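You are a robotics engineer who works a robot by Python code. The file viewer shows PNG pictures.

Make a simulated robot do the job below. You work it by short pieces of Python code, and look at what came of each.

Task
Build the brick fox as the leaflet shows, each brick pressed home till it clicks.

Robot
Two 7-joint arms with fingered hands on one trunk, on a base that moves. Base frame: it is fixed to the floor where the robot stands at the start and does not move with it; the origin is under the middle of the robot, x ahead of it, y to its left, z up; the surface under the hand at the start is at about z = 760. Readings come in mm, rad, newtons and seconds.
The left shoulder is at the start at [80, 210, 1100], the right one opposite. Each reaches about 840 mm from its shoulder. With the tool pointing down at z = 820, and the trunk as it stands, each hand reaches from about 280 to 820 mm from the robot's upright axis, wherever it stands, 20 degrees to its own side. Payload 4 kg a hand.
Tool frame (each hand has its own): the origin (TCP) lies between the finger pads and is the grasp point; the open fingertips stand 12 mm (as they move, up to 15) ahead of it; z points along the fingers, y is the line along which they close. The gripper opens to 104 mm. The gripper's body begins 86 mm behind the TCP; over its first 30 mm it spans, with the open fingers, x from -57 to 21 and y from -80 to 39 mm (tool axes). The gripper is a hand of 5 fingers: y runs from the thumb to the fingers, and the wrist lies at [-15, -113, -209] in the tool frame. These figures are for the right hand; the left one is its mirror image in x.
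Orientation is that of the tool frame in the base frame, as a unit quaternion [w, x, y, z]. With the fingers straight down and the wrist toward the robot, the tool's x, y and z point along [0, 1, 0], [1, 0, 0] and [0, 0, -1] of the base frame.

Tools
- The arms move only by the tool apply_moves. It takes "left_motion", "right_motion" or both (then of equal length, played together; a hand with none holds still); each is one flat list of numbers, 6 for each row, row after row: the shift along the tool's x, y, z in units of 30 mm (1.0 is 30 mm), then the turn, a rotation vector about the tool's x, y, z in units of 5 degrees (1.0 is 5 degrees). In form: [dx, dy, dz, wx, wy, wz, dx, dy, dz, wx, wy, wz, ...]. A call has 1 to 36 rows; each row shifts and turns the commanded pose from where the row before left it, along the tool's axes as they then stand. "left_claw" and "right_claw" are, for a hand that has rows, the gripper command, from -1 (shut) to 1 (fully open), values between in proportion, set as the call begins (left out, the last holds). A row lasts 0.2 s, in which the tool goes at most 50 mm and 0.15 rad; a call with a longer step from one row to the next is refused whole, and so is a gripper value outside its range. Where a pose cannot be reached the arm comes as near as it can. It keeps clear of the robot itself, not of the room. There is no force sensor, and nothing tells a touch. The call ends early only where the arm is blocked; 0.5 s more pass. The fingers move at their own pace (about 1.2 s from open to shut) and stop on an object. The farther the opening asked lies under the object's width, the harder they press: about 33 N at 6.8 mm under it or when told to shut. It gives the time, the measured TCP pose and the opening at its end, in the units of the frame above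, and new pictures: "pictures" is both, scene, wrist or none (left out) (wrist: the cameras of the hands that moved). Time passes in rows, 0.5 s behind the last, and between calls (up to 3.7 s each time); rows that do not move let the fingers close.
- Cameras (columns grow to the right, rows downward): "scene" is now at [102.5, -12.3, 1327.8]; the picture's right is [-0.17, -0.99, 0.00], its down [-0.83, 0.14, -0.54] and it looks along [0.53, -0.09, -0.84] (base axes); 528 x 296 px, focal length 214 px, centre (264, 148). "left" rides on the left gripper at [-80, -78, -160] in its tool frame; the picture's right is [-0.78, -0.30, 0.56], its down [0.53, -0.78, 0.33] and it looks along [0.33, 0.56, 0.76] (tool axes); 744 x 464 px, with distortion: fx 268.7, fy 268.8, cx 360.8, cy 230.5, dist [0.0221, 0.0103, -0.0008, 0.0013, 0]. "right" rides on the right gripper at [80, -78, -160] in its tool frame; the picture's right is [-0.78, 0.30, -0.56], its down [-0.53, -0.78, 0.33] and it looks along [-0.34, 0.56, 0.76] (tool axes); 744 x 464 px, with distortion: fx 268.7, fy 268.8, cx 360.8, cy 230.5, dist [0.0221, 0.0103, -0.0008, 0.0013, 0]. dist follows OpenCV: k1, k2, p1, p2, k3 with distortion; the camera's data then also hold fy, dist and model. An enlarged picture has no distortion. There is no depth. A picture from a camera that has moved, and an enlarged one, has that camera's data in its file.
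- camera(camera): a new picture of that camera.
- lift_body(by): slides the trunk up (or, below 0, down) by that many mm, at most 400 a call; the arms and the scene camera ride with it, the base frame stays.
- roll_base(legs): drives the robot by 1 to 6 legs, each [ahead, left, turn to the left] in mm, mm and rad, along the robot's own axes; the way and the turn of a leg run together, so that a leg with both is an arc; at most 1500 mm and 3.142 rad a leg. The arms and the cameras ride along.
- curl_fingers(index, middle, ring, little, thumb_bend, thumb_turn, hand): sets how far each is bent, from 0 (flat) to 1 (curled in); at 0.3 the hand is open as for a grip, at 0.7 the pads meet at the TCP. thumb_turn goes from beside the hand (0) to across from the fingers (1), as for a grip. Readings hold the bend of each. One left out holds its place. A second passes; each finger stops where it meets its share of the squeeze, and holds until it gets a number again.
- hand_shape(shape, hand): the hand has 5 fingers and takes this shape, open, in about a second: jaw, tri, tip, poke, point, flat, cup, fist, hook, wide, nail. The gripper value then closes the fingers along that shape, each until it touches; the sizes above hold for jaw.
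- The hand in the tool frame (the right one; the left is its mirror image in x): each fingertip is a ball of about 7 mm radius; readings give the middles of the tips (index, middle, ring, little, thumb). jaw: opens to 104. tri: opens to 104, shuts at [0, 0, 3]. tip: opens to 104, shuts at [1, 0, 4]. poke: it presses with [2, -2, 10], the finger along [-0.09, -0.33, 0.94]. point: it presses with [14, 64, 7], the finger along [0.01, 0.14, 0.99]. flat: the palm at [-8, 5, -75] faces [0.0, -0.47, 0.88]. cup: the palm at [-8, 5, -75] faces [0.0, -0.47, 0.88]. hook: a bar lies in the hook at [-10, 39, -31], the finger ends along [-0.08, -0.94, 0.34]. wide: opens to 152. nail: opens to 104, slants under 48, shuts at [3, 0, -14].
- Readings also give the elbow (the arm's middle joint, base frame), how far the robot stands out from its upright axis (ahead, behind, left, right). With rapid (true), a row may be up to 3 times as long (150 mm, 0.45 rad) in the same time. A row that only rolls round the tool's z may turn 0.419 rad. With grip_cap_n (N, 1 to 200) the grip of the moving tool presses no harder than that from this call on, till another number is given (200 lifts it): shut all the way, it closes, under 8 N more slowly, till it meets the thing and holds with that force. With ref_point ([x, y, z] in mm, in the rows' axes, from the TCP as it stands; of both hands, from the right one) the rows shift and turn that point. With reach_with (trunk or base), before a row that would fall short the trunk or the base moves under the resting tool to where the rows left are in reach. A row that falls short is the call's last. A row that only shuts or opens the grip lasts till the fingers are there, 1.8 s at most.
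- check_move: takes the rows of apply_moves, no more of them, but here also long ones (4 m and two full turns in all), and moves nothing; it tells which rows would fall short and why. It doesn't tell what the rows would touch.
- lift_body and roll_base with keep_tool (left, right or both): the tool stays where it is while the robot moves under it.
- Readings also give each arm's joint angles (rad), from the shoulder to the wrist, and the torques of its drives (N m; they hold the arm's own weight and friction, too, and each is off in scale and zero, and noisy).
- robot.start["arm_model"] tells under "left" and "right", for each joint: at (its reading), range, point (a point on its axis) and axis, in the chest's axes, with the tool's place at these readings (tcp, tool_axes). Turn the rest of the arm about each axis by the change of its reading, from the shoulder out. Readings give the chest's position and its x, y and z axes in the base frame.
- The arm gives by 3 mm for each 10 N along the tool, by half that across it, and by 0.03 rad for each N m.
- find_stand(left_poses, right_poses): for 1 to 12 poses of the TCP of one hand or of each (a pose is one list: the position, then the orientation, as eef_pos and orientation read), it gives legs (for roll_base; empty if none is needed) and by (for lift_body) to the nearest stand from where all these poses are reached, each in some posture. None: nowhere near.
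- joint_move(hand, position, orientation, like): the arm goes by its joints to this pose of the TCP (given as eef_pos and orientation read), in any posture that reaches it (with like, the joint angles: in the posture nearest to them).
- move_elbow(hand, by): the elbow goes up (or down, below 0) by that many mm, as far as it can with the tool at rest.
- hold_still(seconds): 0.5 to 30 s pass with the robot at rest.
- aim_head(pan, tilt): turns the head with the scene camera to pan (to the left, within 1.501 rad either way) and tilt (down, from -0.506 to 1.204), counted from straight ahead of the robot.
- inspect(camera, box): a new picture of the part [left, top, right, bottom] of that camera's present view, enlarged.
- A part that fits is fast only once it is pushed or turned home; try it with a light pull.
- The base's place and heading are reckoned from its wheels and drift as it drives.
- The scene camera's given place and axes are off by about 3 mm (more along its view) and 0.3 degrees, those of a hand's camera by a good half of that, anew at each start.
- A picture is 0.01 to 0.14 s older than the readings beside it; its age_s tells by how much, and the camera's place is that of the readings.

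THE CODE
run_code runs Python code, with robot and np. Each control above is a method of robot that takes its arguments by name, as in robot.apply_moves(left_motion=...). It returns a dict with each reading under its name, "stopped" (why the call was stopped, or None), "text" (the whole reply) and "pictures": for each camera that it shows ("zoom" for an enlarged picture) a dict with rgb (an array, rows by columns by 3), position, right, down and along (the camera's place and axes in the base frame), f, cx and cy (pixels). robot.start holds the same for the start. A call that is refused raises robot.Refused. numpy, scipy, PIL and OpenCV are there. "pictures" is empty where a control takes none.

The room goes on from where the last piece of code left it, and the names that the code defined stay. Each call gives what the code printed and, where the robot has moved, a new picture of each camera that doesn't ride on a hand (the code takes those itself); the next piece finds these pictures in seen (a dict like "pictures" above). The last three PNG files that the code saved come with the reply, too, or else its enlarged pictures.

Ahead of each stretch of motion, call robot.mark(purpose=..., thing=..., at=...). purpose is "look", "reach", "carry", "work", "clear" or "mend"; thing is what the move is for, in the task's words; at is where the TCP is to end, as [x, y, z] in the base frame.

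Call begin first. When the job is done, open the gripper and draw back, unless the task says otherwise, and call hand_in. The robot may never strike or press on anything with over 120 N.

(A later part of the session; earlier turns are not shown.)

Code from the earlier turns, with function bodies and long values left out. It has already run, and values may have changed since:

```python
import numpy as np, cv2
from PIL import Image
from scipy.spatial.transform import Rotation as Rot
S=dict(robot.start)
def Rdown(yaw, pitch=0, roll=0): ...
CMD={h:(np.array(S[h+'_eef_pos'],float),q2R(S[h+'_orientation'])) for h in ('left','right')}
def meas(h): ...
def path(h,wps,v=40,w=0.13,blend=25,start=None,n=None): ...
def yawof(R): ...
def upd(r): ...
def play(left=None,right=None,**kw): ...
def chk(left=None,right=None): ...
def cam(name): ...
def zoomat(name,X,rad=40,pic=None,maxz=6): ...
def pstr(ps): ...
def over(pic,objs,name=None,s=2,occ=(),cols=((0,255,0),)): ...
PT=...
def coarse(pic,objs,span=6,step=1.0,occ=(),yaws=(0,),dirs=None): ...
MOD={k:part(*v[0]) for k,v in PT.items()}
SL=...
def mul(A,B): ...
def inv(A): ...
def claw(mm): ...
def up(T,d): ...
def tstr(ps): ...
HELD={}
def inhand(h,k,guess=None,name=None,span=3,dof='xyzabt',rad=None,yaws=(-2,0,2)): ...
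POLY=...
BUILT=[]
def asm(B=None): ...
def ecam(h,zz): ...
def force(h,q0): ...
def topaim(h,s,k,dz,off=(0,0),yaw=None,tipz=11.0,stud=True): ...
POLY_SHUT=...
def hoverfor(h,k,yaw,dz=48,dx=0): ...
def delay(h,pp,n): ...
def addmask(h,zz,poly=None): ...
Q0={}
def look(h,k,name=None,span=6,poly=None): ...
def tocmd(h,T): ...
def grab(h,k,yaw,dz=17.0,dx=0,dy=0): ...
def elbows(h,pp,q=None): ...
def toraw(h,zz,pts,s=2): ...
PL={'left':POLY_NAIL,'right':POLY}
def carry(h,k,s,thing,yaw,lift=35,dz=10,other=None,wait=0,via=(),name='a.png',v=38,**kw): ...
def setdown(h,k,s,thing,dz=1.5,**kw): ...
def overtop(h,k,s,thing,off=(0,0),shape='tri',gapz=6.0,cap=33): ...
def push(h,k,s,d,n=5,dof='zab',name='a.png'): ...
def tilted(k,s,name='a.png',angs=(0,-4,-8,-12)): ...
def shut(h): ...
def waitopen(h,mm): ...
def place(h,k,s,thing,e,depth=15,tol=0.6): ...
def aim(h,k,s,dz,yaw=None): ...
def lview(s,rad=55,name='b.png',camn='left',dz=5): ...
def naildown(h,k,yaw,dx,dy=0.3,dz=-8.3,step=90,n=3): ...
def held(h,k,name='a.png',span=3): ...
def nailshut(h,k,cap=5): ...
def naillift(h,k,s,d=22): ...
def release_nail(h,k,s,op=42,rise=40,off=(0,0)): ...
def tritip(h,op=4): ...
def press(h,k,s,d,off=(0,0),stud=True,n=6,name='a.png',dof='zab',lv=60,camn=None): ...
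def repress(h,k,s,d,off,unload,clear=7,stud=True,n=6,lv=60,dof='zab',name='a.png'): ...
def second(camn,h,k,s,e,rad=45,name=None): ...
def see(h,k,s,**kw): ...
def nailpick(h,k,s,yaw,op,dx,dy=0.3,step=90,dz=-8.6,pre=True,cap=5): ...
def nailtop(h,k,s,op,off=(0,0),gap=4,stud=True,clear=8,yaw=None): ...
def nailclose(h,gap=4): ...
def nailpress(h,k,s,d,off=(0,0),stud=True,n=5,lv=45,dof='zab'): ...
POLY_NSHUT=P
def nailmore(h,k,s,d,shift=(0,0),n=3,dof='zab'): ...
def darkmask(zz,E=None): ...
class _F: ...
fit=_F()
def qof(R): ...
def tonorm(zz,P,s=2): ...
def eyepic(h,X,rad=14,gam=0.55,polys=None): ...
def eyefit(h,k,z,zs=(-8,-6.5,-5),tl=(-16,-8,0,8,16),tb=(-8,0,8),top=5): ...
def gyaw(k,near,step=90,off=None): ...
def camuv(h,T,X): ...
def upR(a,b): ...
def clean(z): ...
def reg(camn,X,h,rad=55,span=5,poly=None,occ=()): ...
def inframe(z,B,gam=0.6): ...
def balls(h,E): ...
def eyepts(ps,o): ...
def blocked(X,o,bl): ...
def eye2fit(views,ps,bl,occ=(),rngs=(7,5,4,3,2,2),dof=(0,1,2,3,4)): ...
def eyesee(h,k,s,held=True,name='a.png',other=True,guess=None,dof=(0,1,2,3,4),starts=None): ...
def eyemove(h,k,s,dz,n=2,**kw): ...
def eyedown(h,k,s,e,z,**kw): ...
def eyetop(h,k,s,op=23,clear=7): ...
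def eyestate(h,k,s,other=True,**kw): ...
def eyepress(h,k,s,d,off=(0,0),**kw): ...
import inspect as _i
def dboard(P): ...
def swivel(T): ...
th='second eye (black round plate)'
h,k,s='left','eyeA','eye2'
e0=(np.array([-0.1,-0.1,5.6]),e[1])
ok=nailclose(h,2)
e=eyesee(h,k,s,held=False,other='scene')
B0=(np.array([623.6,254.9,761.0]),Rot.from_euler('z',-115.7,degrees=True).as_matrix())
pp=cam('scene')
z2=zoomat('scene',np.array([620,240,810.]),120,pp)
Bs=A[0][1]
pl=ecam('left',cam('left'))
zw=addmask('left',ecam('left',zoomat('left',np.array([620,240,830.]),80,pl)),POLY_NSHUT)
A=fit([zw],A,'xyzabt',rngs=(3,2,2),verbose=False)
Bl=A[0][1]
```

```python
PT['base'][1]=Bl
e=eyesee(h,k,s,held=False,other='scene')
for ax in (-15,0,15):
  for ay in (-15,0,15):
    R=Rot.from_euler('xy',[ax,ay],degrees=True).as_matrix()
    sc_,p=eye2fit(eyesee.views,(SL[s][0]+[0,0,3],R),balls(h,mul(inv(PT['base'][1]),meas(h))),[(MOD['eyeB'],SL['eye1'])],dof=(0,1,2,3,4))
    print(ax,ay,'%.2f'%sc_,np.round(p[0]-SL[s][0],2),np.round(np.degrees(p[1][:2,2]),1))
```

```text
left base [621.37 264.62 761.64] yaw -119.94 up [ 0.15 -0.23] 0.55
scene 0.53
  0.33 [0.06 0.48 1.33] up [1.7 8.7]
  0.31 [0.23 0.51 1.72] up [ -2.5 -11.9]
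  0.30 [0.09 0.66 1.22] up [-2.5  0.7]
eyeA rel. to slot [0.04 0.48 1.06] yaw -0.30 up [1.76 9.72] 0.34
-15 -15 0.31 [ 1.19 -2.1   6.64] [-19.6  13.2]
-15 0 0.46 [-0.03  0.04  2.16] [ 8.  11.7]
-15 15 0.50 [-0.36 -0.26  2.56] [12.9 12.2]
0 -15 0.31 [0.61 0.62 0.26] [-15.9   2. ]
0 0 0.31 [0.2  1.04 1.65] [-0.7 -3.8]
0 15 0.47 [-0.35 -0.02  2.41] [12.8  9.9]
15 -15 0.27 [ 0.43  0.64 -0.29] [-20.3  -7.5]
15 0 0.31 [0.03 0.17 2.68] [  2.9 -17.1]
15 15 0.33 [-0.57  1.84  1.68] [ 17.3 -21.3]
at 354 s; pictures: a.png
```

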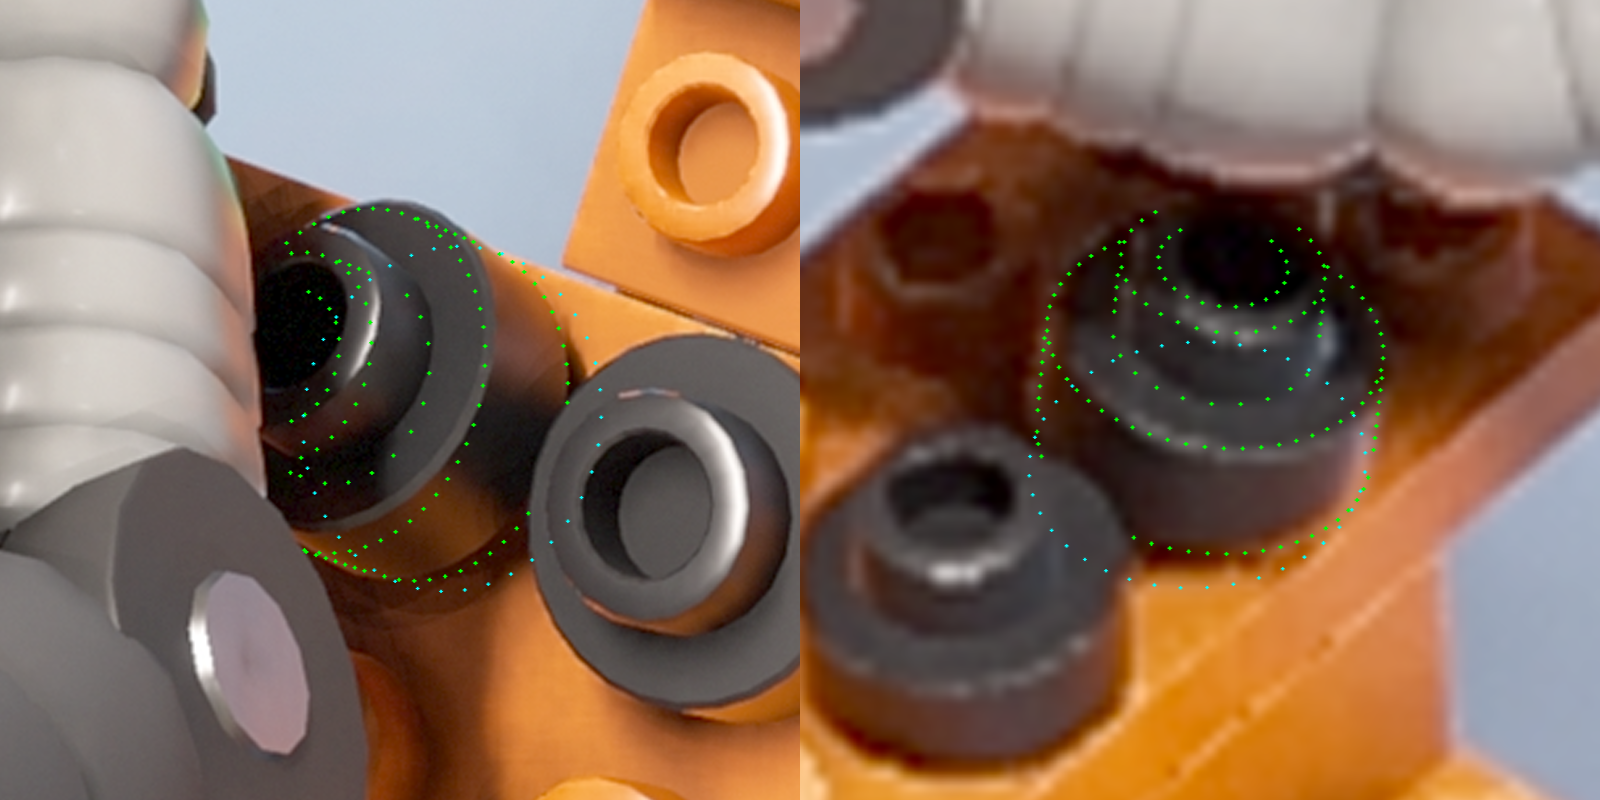

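```python
f=np.array(S[h+'_fingertips']); mid=(f[0]+f[4])/2; yaw=yawof(meas(h)[1])
def ep(d,o):
    t0=topaim(h,s,k,-d,(o*0.72,o*0.69),yaw=yaw,tipz=-7); return (t0[0]-Rdown(yaw)@[mid[0],mid[1],0],t0[1])
rows=[ep(-7,3.5),ep(-5,3.5),ep(-2.5,3.3),ep(-0.5,2.0),ep(1.5,0.7),ep(3.5,0.3)]
print(pstr(CMD[h]),[np.round(p,1) for p,R in rows])
robot.mark(purpose='mend',thing=th,at=[float(x) for x in ep(0,0)[0]])
Q0[h]=np.array(S[h+'_joint torques']); play(left=rows); print('force',force(h,Q0[h]),S[h+'_fingertips'][0],S[h+'_fingertips'][4]); e=eyesee(h,k,s,held=False,other='scene')
```

```text
[615.02 214.79 874.54] yaw 15.02 up [-0.09  0.16] [array([611.5, 221.4, 873.4]), array([611.5, 221.4, 871.4]), array([611.4, 221.6, 868.9]), array([611.1, 222.9, 866.9]), array([610.8, 224.1, 865. ]), array([610.7, 224.5, 863. ])]
left t 356.0 pos [612.7 225.6 866.1] yaw -75.2 meas-cmd [1.99 1.06 3.14] [ 0.18 -0.05 -0.2 ] gap 0.0 elbow [302.6, 398.9, 1032.6] stopped None
force (array([0.57, 0.25, 4.63]), np.float64(4.7)) [-5.2, 3.8, -14.7] [-2.1, -6.0, -14.5]
left base [621.3  265.9  761.37] yaw -119.86 up [ 0.23 -0.47] 0.53
scene 0.51
  0.67 [-0.06 -0.13  0.76] up [ 1.4 -1.4]
  0.67 [-0.06 -0.14  0.77] up [ 1.4 -1.4]
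  0.49 [-0.11  1.17  0.91] up [5.1 8.5]
eyeA rel. to slot [-0.06 -0.13  0.77] yaw 0.03 up [ 1.38 -1.41] 0.67
at 360 s; pictures: scene, a.png
```

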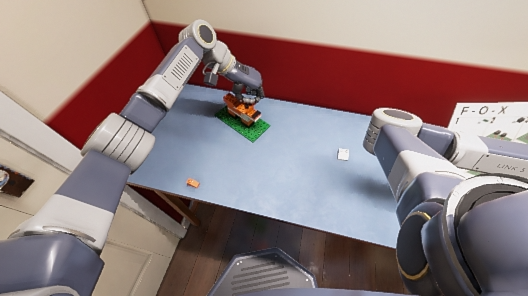

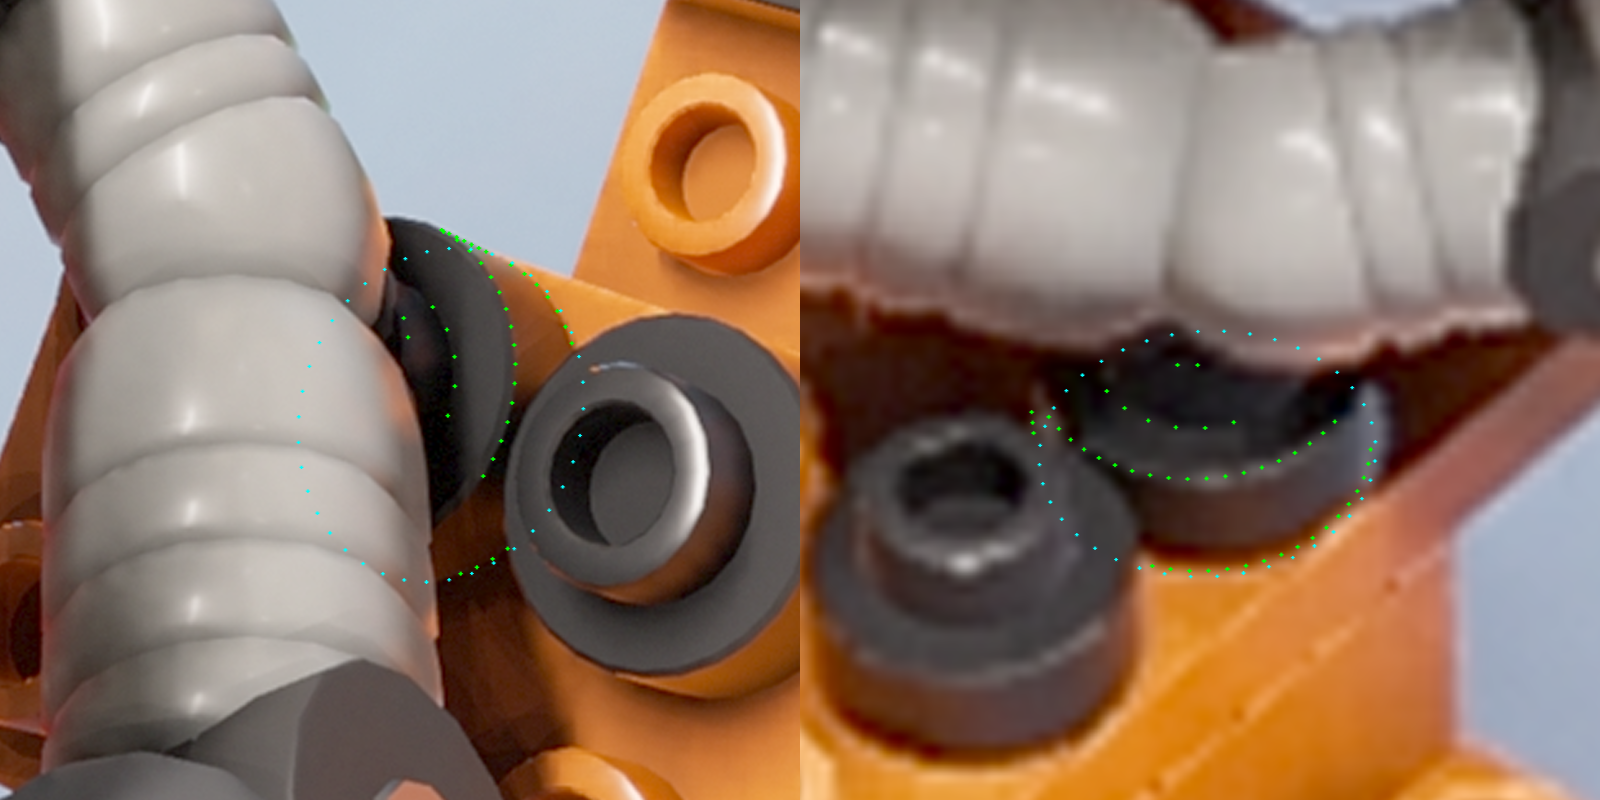

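```python
robot.mark(purpose='work',thing=th,at=[float(x) for x in up(CMD[h],2.5)[0]])
play(left=path(h,[up(CMD[h],-5)],n=3)); print('force',force(h,Q0[h]),S[h+'_fingertips'][0],S[h+'_fingertips'][4]); e=eyesee(h,k,s,held=False,other='scene')
```

```text
left t 361.7 pos [611.  225.8 865.6] yaw -75.2 meas-cmd [0.29 1.26 7.64] [-0.24 -0.33 -0.2 ] gap 0.0 elbow [303.6, 401.5, 1030.9] stopped None
force (array([ 0.34,  1.15, 11.42]), np.float64(10.9)) [-3.4, 3.2, -13.8] [-2.1, -6.0, -14.5]
left base [619.9  265.69 761.16] yaw -119.87 up [ 0.14 -0.26] 0.54
scene 0.50
  0.60 [ 0.09 -0.79  6.33] up [-4.8  5. ]
  0.48 [0.31 0.17 5.82] up [-10.4  -6. ]
  0.44 [ 0.32  0.38 -1.42] up [-7.1 12.8]
eyeA rel. to slot [ 0.09 -0.84  6.35] yaw 0.44 up [-4.81  5.21] 0.61
at 366 s; pictures: scene, a.png
```

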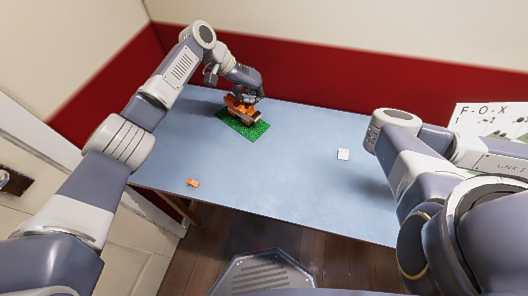

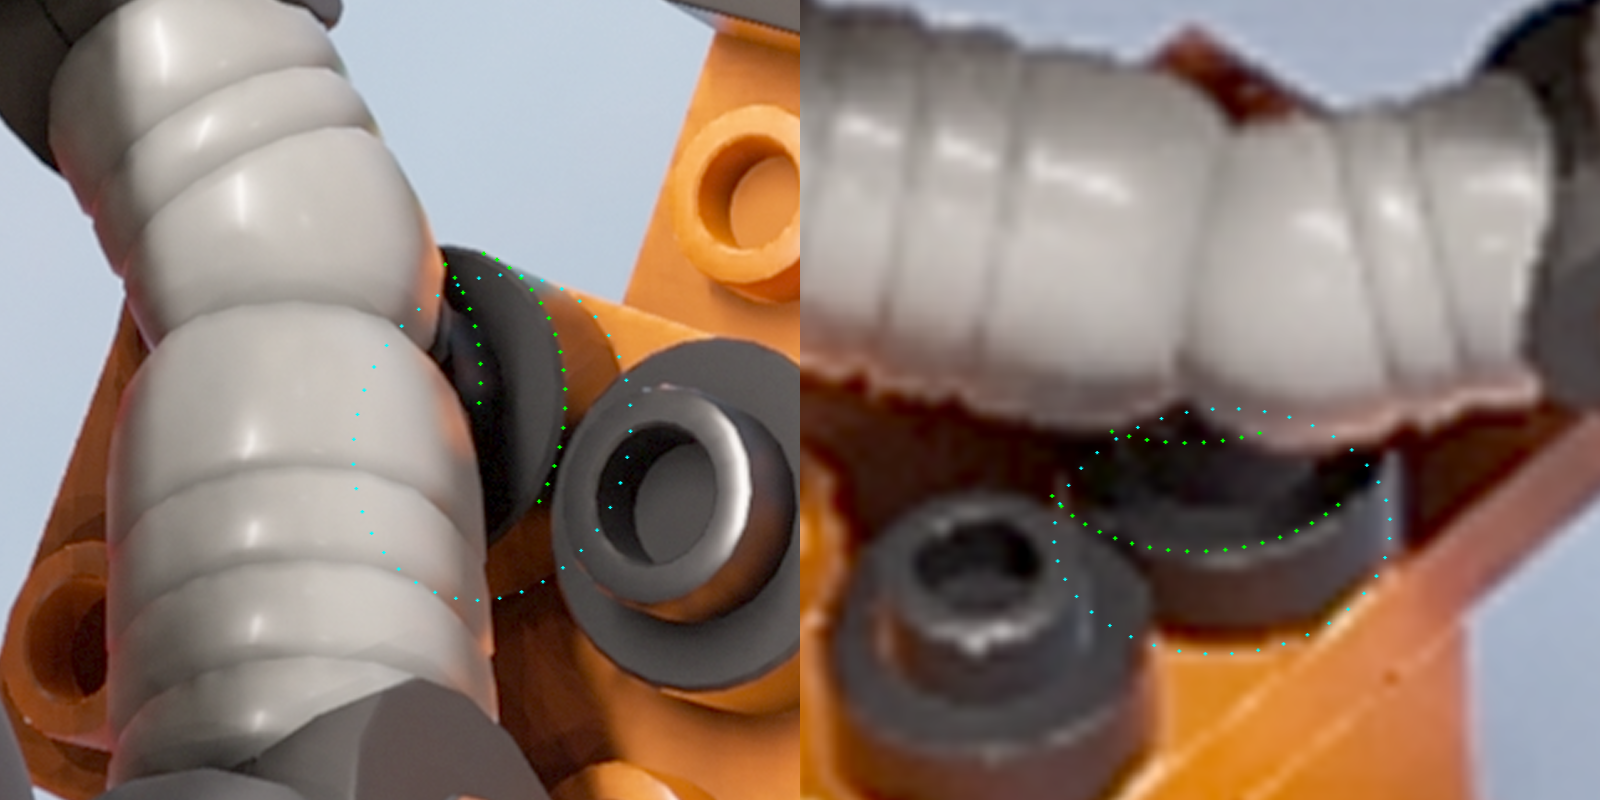

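```python
def eyez(views,bl):
    for kk,ss,oo in (('eyeB','eye1','eye2'),('eyeA','eye2','eye1')):
        for vs,nm in ((views[:1],'hand'),(views[1:],'scene'),(views,'both')):
            if not vs: continue
            r=[eye2fit(vs,up(SL[ss],z_),bl,[(MOD['eyeB'],SL[oo])],dof=(2,),rngs=(3,2,2)) for z_ in (0,1.0)]; r.sort(key=lambda x:-x[0])
            print(ss,nm,'%.2f'%r[0][0],np.round(r[0][1][0]-SL[ss][0],2))
eyez(eyesee.views,balls(h,mul(inv(PT['base'][1]),meas(h))))
```

```text
eye1 hand 0.47 [0.   0.   0.07]
eye1 scene 0.50 [0.   0.   0.21]
eye1 both 0.48 [0.   0.   0.07]
eye2 hand 0.57 [ 0.    0.   -0.15]
eye2 scene 0.63 [0.  0.  0.5]
eye2 both 0.52 [0.   0.   0.32]
at 366 s; pictures: none, as the robot has not moved
```

```python
t=up(CMD[h],36); robot.mark(purpose='clear',thing=th,at=[float(x) for x in t[0]])
play(left=path(h,[t],n=4)); e=eyesee(h,k,s,held=False,other='scene',starts=[np.array([0,0,t_]) for t_ in (0,1,2)]); eyez(eyesee.views,balls(h,mul(inv(PT['base'][1]),meas(h))))
```

```text
left t 367.7 pos [612.1 226.1 894.3] yaw -75.3 meas-cmd [1.39 1.56 0.34] [-0.06  0.04 -0.32] gap 0.0 elbow [308.0, 401.8, 1047.9] stopped None
left base [620.99 265.99 760.64] yaw -119.98 up [ 0.17 -0.08] 0.55
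scene 0.54
  0.49 [-0.06  0.02  0.1 ] up [ 0.9 -0.2]
  0.49 [-0.06  0.02  0.11] up [ 0.9 -0.2]
  0.49 [-0.06  0.01  0.12] up [ 1.  -0.2]
eyeA rel. to slot [-0.06  0.02  0.1 ] yaw 0.00 up [ 0.95 -0.22] 0.49
eye1 hand 0.52 [ 0.    0.   -0.03]
eye1 scene 0.49 [ 0.    0.   -0.04]
eye1 both 0.51 [ 0.    0.   -0.04]
eye2 hand 0.48 [0.   0.   0.04]
eye2 scene 0.49 [0.   0.   0.28]
eye2 both 0.48 [0.   0.   0.09]
at 372 s; pictures: scene, a.png
```

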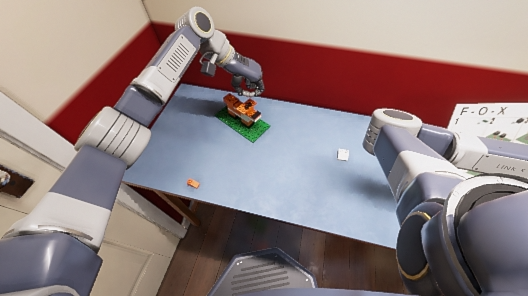

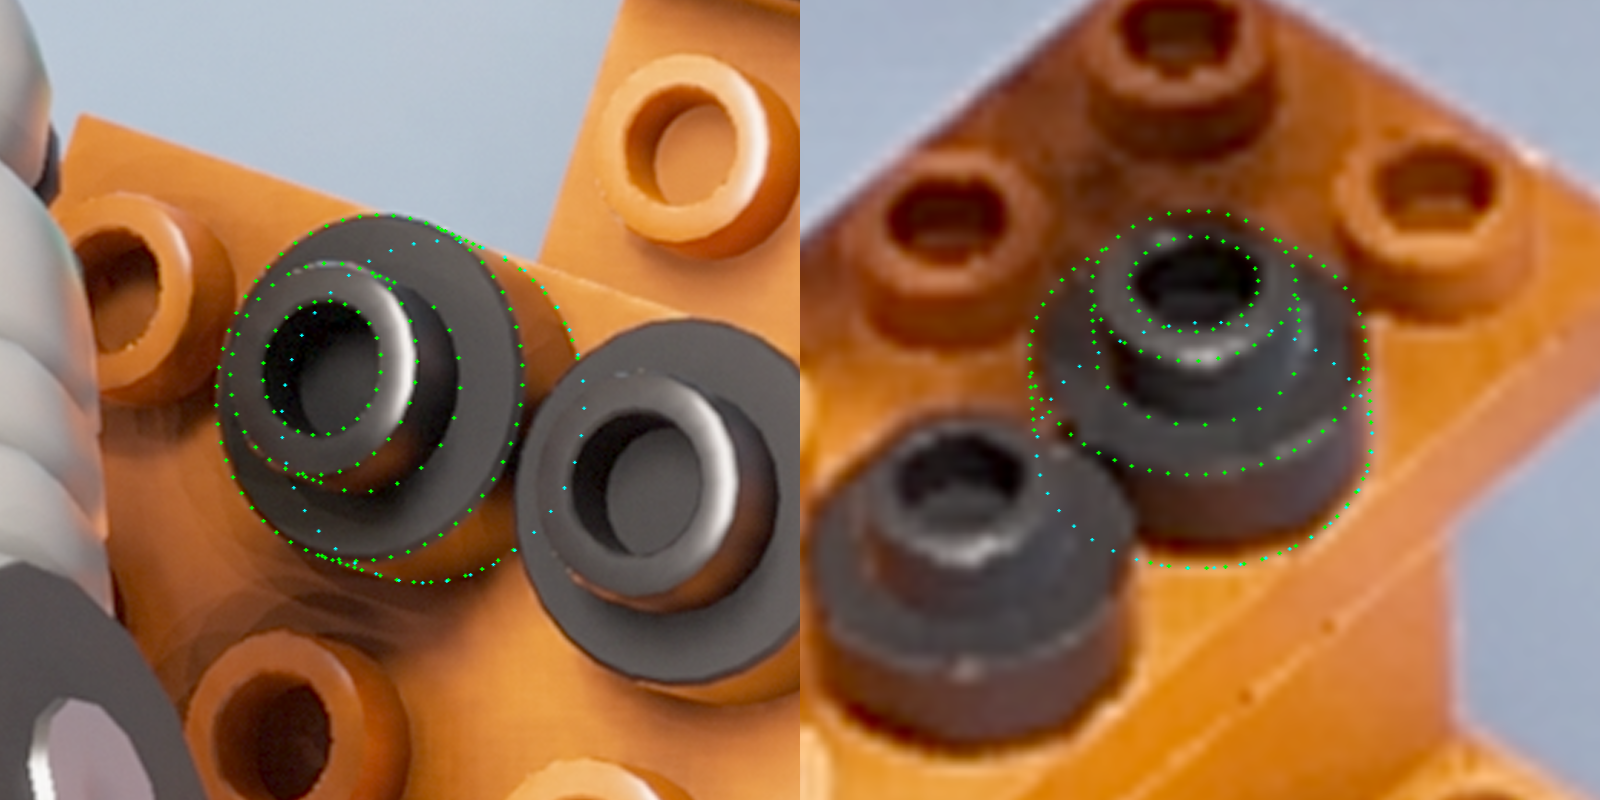

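```python
BUILT.append(('eyeA','eye2')); OFF=np.zeros(3)
look('right','slopeB',name='a.png',poly=POLY_NSHUT); look('right','orangeD',name='b.png',span=8,poly=POLY_NSHUT)
```

```text
right slopeB [ 335.08 -516.75  760.84] yaw 142.68 up [0. 0.] moved 3.3 score 0.63
right orangeD [ 326.09 -588.87  760.4 ] yaw 0.36 up [0. 0.] moved 3.1 score 0.68
at 377 s; pictures: a.png, b.png
```

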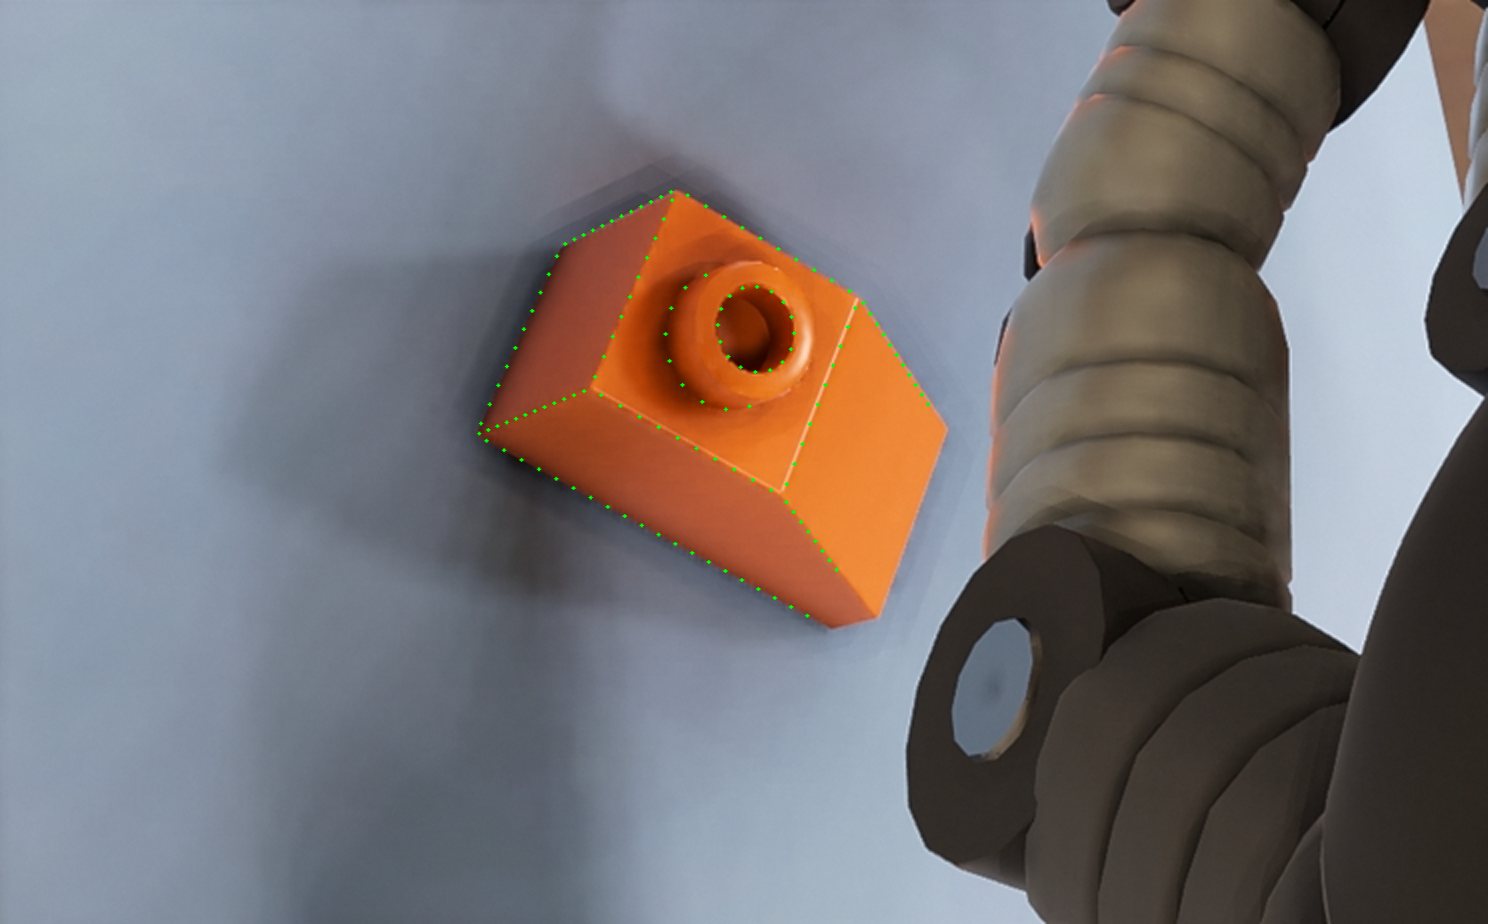

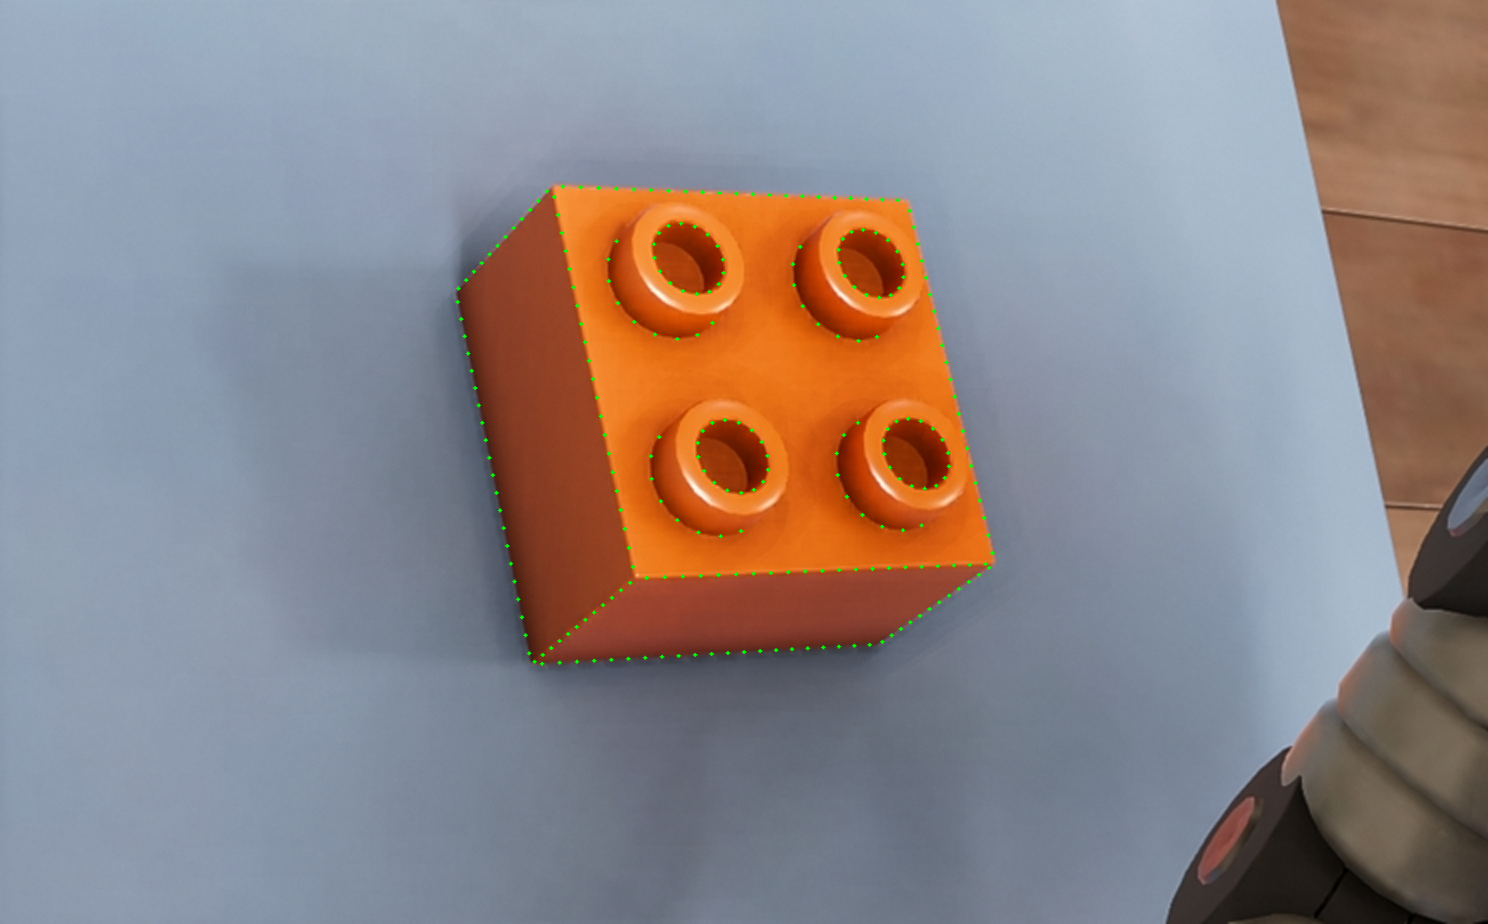

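```python
th='ear (orange slope)'
tL=hoverfor('left','slopeA',gyaw('slopeA',-10,180),dz=42,dx=7); print(pstr(tL),gyaw('slopeA',-10,180),gyaw('slopeB',-127,180))
robot.mark(purpose='reach',thing=th,at=[float(x) for x in tL[0]])
upd(robot.hand_shape(shape='tip',hand='left')); upd(robot.hand_shape(shape='tip',hand='right'))
print(S['left_fingertips'],S['right_fingertips'])
tR=tocmd('right',hoverfor('right','slopeB',gyaw('slopeB',-127,180),dz=38,dx=5))
pl=path('left',[(np.array([540,262,897.]),Rdown(-58)),(np.array([390,345,840.]),Rdown(-17)),tL],v=42)
pr=path('right',[tR],n=3); pr=delay('right',pr,len(pl)-3)
r=chk(left=pl,right=pr)
if 'short' not in r['text']:
    play(left=pl,right=pr,left_claw=claw(32),right_claw=claw(32)); print(S['left_fingertips'],S['right_fingertips'])
    Image.fromarray(np.hstack([cam('left')['rgb'],cam('right')['rgb']])).save('a.png')
```

```text
[353.69 358.25 802.  ] yaw 79.58 up [0. 0.] -10.416263081532634 -127.31784242403413
[[0.0, 57.6, 2.3], [8.9, -4.6, -46.0], [24.7, -6.8, -56.4], [36.8, -8.6, -62.4], [-0.1, -59.1, 2.0]] [[-0.6, 56.6, 2.6], [-9.0, -3.0, -48.2], [-24.4, -6.8, -58.0], [-37.4, -8.3, -63.7], [0.2, -56.8, 2.1]]
every row is in reach
left fingertips at the last pose, as now bent (base frame): [[410.0, 349.0, 799.0], [352.0, 369.0, 849.0], [352.0, 385.0, 858.0], [353.0, 397.0, 864.0], [296.0, 370.0, 800.0]]
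right fingertips at the last pose, as now bent (base frame): [[304.0, -568.0, 796.0], [334.0, -514.0, 845.0], [324.0, -501.0, 853.0], [316.0, -493.0, 860.0], [375.0, -474.0, 796.0]]
left t 383.1 pos [354.  359.  804.2] yaw -10.6 meas-cmd [0.31 0.75 2.2 ] [ 0.03  0.32 -0.13] gap 33.5 elbow [0.9, 357.8, 844.8] stopped None
right t 383.1 pos [ 338.3 -518.8  797.3] yaw -127.3 meas-cmd [-2.44  2.93 -0.54] [-0.07 -0.22 -0.19] gap 29.4 elbow [445.3, -126.5, 990.3] stopped None
[[-0.4, 23.3, 4.1], [8.9, -4.6, -46.0], [24.7, -6.8, -56.4], [36.0, -7.9, -61.5], [0.3, -24.7, 3.3]] [[-0.4, 23.6, 4.4], [-8.8, -3.5, -46.3], [-24.9, -7.7, -55.3], [-36.2, -7.9, -62.4], [-1.0, -24.8, 3.5]]
at 383 s; pictures: scene, a.png
```

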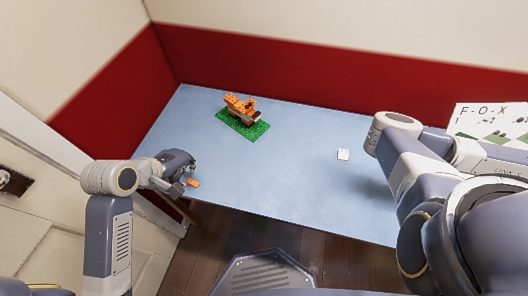

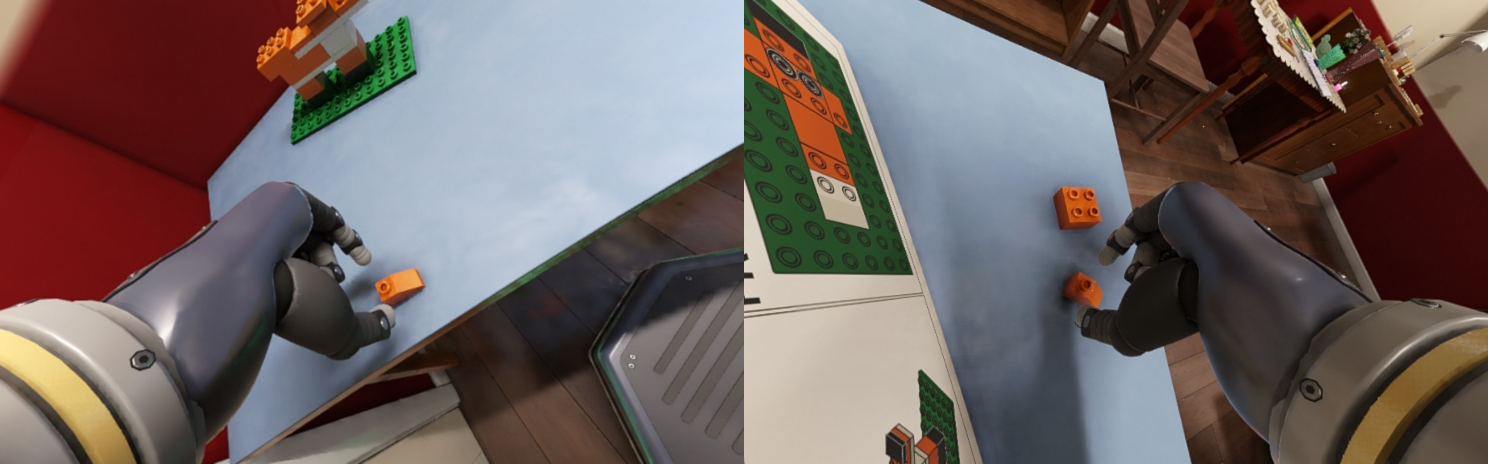

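```python
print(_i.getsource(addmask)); print(type(POLY), POLY if not isinstance(POLY,dict) else POLY.keys()); print(POLY_SHUT)
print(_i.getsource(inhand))
PL['left']=POLY; PL['right']=POLY
look('left','slopeA',name='a.png'); look('right','slopeB',name='b.png')
```

```text
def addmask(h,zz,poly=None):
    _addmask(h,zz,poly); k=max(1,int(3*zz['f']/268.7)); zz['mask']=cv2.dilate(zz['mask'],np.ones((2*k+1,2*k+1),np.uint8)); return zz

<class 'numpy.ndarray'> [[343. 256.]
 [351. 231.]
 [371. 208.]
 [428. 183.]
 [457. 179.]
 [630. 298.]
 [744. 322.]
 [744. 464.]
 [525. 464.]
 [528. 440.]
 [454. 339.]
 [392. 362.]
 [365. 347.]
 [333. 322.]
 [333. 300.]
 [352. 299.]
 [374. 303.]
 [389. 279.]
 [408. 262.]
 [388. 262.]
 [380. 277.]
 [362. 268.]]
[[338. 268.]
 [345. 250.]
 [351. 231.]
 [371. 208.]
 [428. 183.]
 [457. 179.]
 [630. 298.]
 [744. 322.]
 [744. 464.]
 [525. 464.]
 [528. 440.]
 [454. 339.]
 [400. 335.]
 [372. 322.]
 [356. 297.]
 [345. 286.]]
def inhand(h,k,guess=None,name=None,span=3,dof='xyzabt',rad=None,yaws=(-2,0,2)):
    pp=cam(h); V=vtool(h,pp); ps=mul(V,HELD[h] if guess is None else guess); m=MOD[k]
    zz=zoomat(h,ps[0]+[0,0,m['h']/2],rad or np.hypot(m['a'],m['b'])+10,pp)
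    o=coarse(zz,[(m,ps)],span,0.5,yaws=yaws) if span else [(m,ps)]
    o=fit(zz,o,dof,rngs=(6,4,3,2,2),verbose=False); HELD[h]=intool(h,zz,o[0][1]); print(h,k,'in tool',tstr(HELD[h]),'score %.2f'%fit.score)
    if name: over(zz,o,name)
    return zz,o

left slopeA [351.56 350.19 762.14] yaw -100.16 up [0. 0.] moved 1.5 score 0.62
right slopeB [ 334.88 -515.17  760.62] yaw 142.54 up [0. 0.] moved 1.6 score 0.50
at 383 s; pictures: a.png, b.png
```

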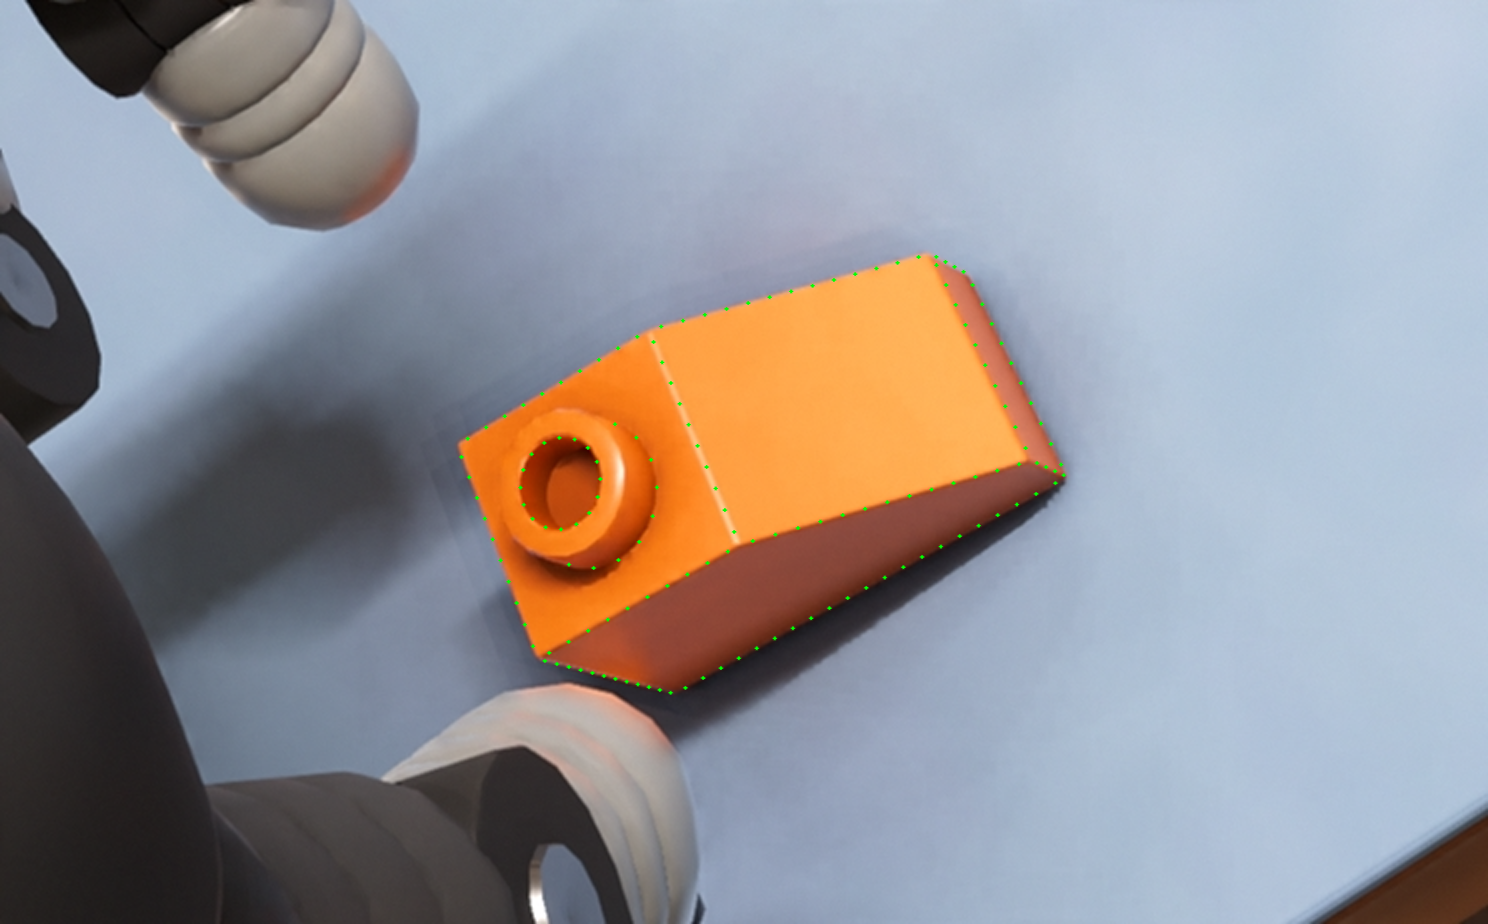

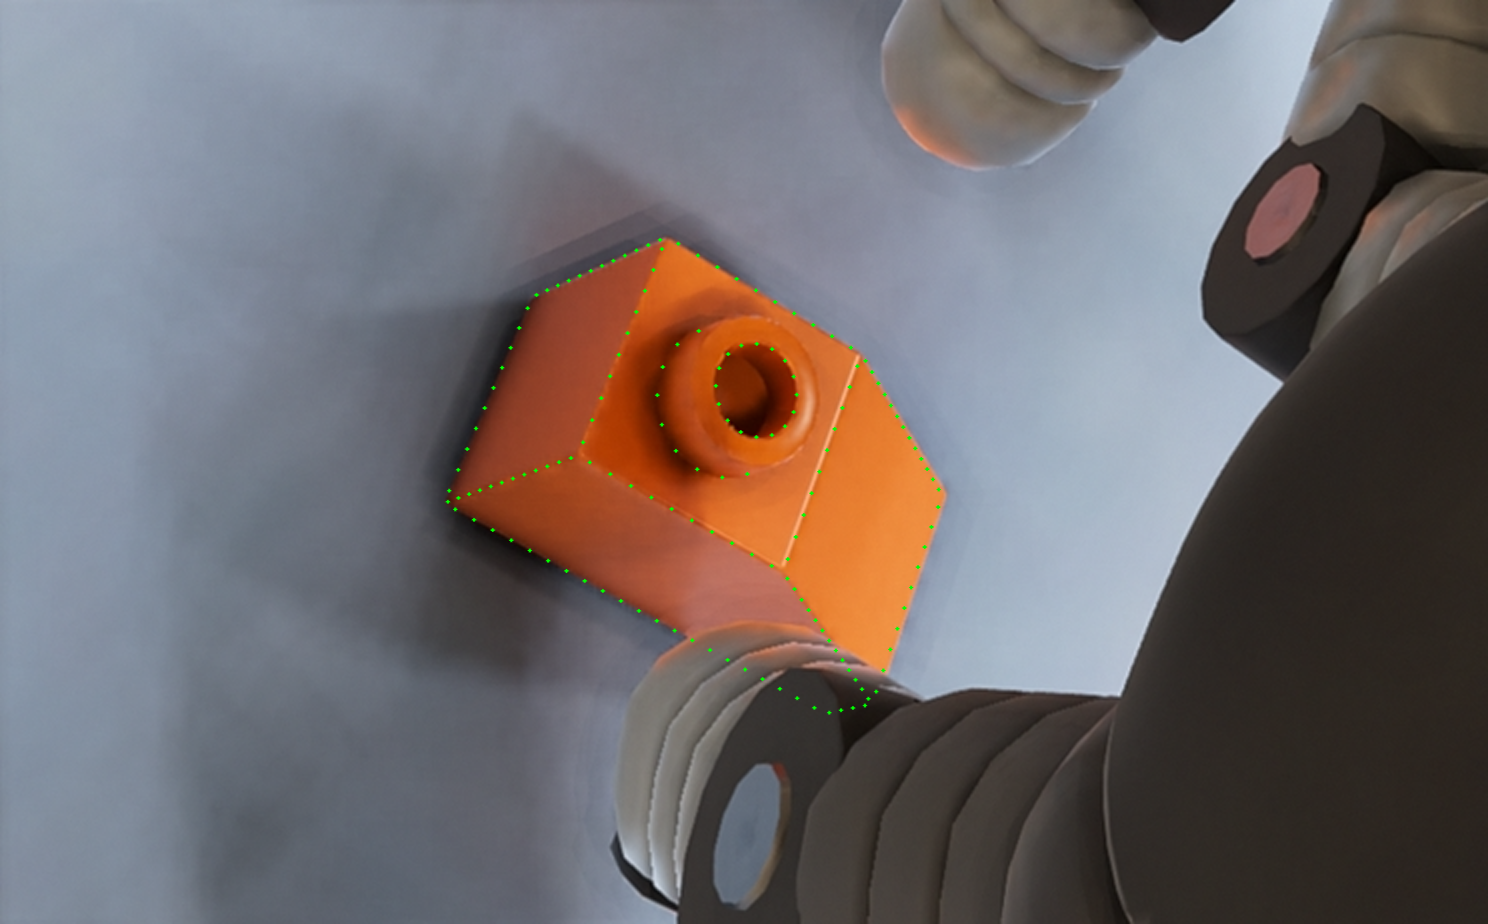

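```python
tl=grab('left','slopeA',gyaw('slopeA',-10,180),17.0,6.3,0.7); tr=grab('right','slopeB',gyaw('slopeB',-127,180),17.0,7.0,0.6)
robot.mark(purpose='reach',thing=th,at=[float(x) for x in tl[0]])
play(left=path('left',[tl],n=3),right=path('right',[tr],n=3))
for h,k,nm in (('left','slopeA','a.png'),('right','slopeB','b.png')):
    look(h,k,span=3,name=nm); HELD[h]=mul(inv(meas(h)),PT[k][1]); print(' before closing',tstr(HELD[h]))
```

```text
left t 384.1 pos [354.2 357.8 776.2] yaw -10.0 meas-cmd [ 1.15  2.28 -0.74] [0.28 0.38 0.05] gap 33.5 elbow [-30.5, 388.0, 857.8] stopped None
right t 384.1 pos [ 340.9 -521.4  778.5] yaw -127.3 meas-cmd [-1.6   1.43  0.34] [-0.11 -0.33 -0.08] gap 29.4 elbow [439.9, -124.4, 984.0] stopped None
left slopeA [352.91 351.05 761.27] yaw -100.10 up [0. 0.] moved 1.6 score 0.55
 before closing [-6.93 -0.07 14.9 ] yaw -179.88 up [ 0.24 -0.1 ]
right slopeB [ 336.61 -516.16  761.76] yaw 143.04 up [0. 0.] moved 2.0 score 0.46
 before closing [-6.62 -1.55 16.73] yaw 179.61 up [ 0.11 -0.04]
at 384 s; pictures: scene, a.png, b.png
```

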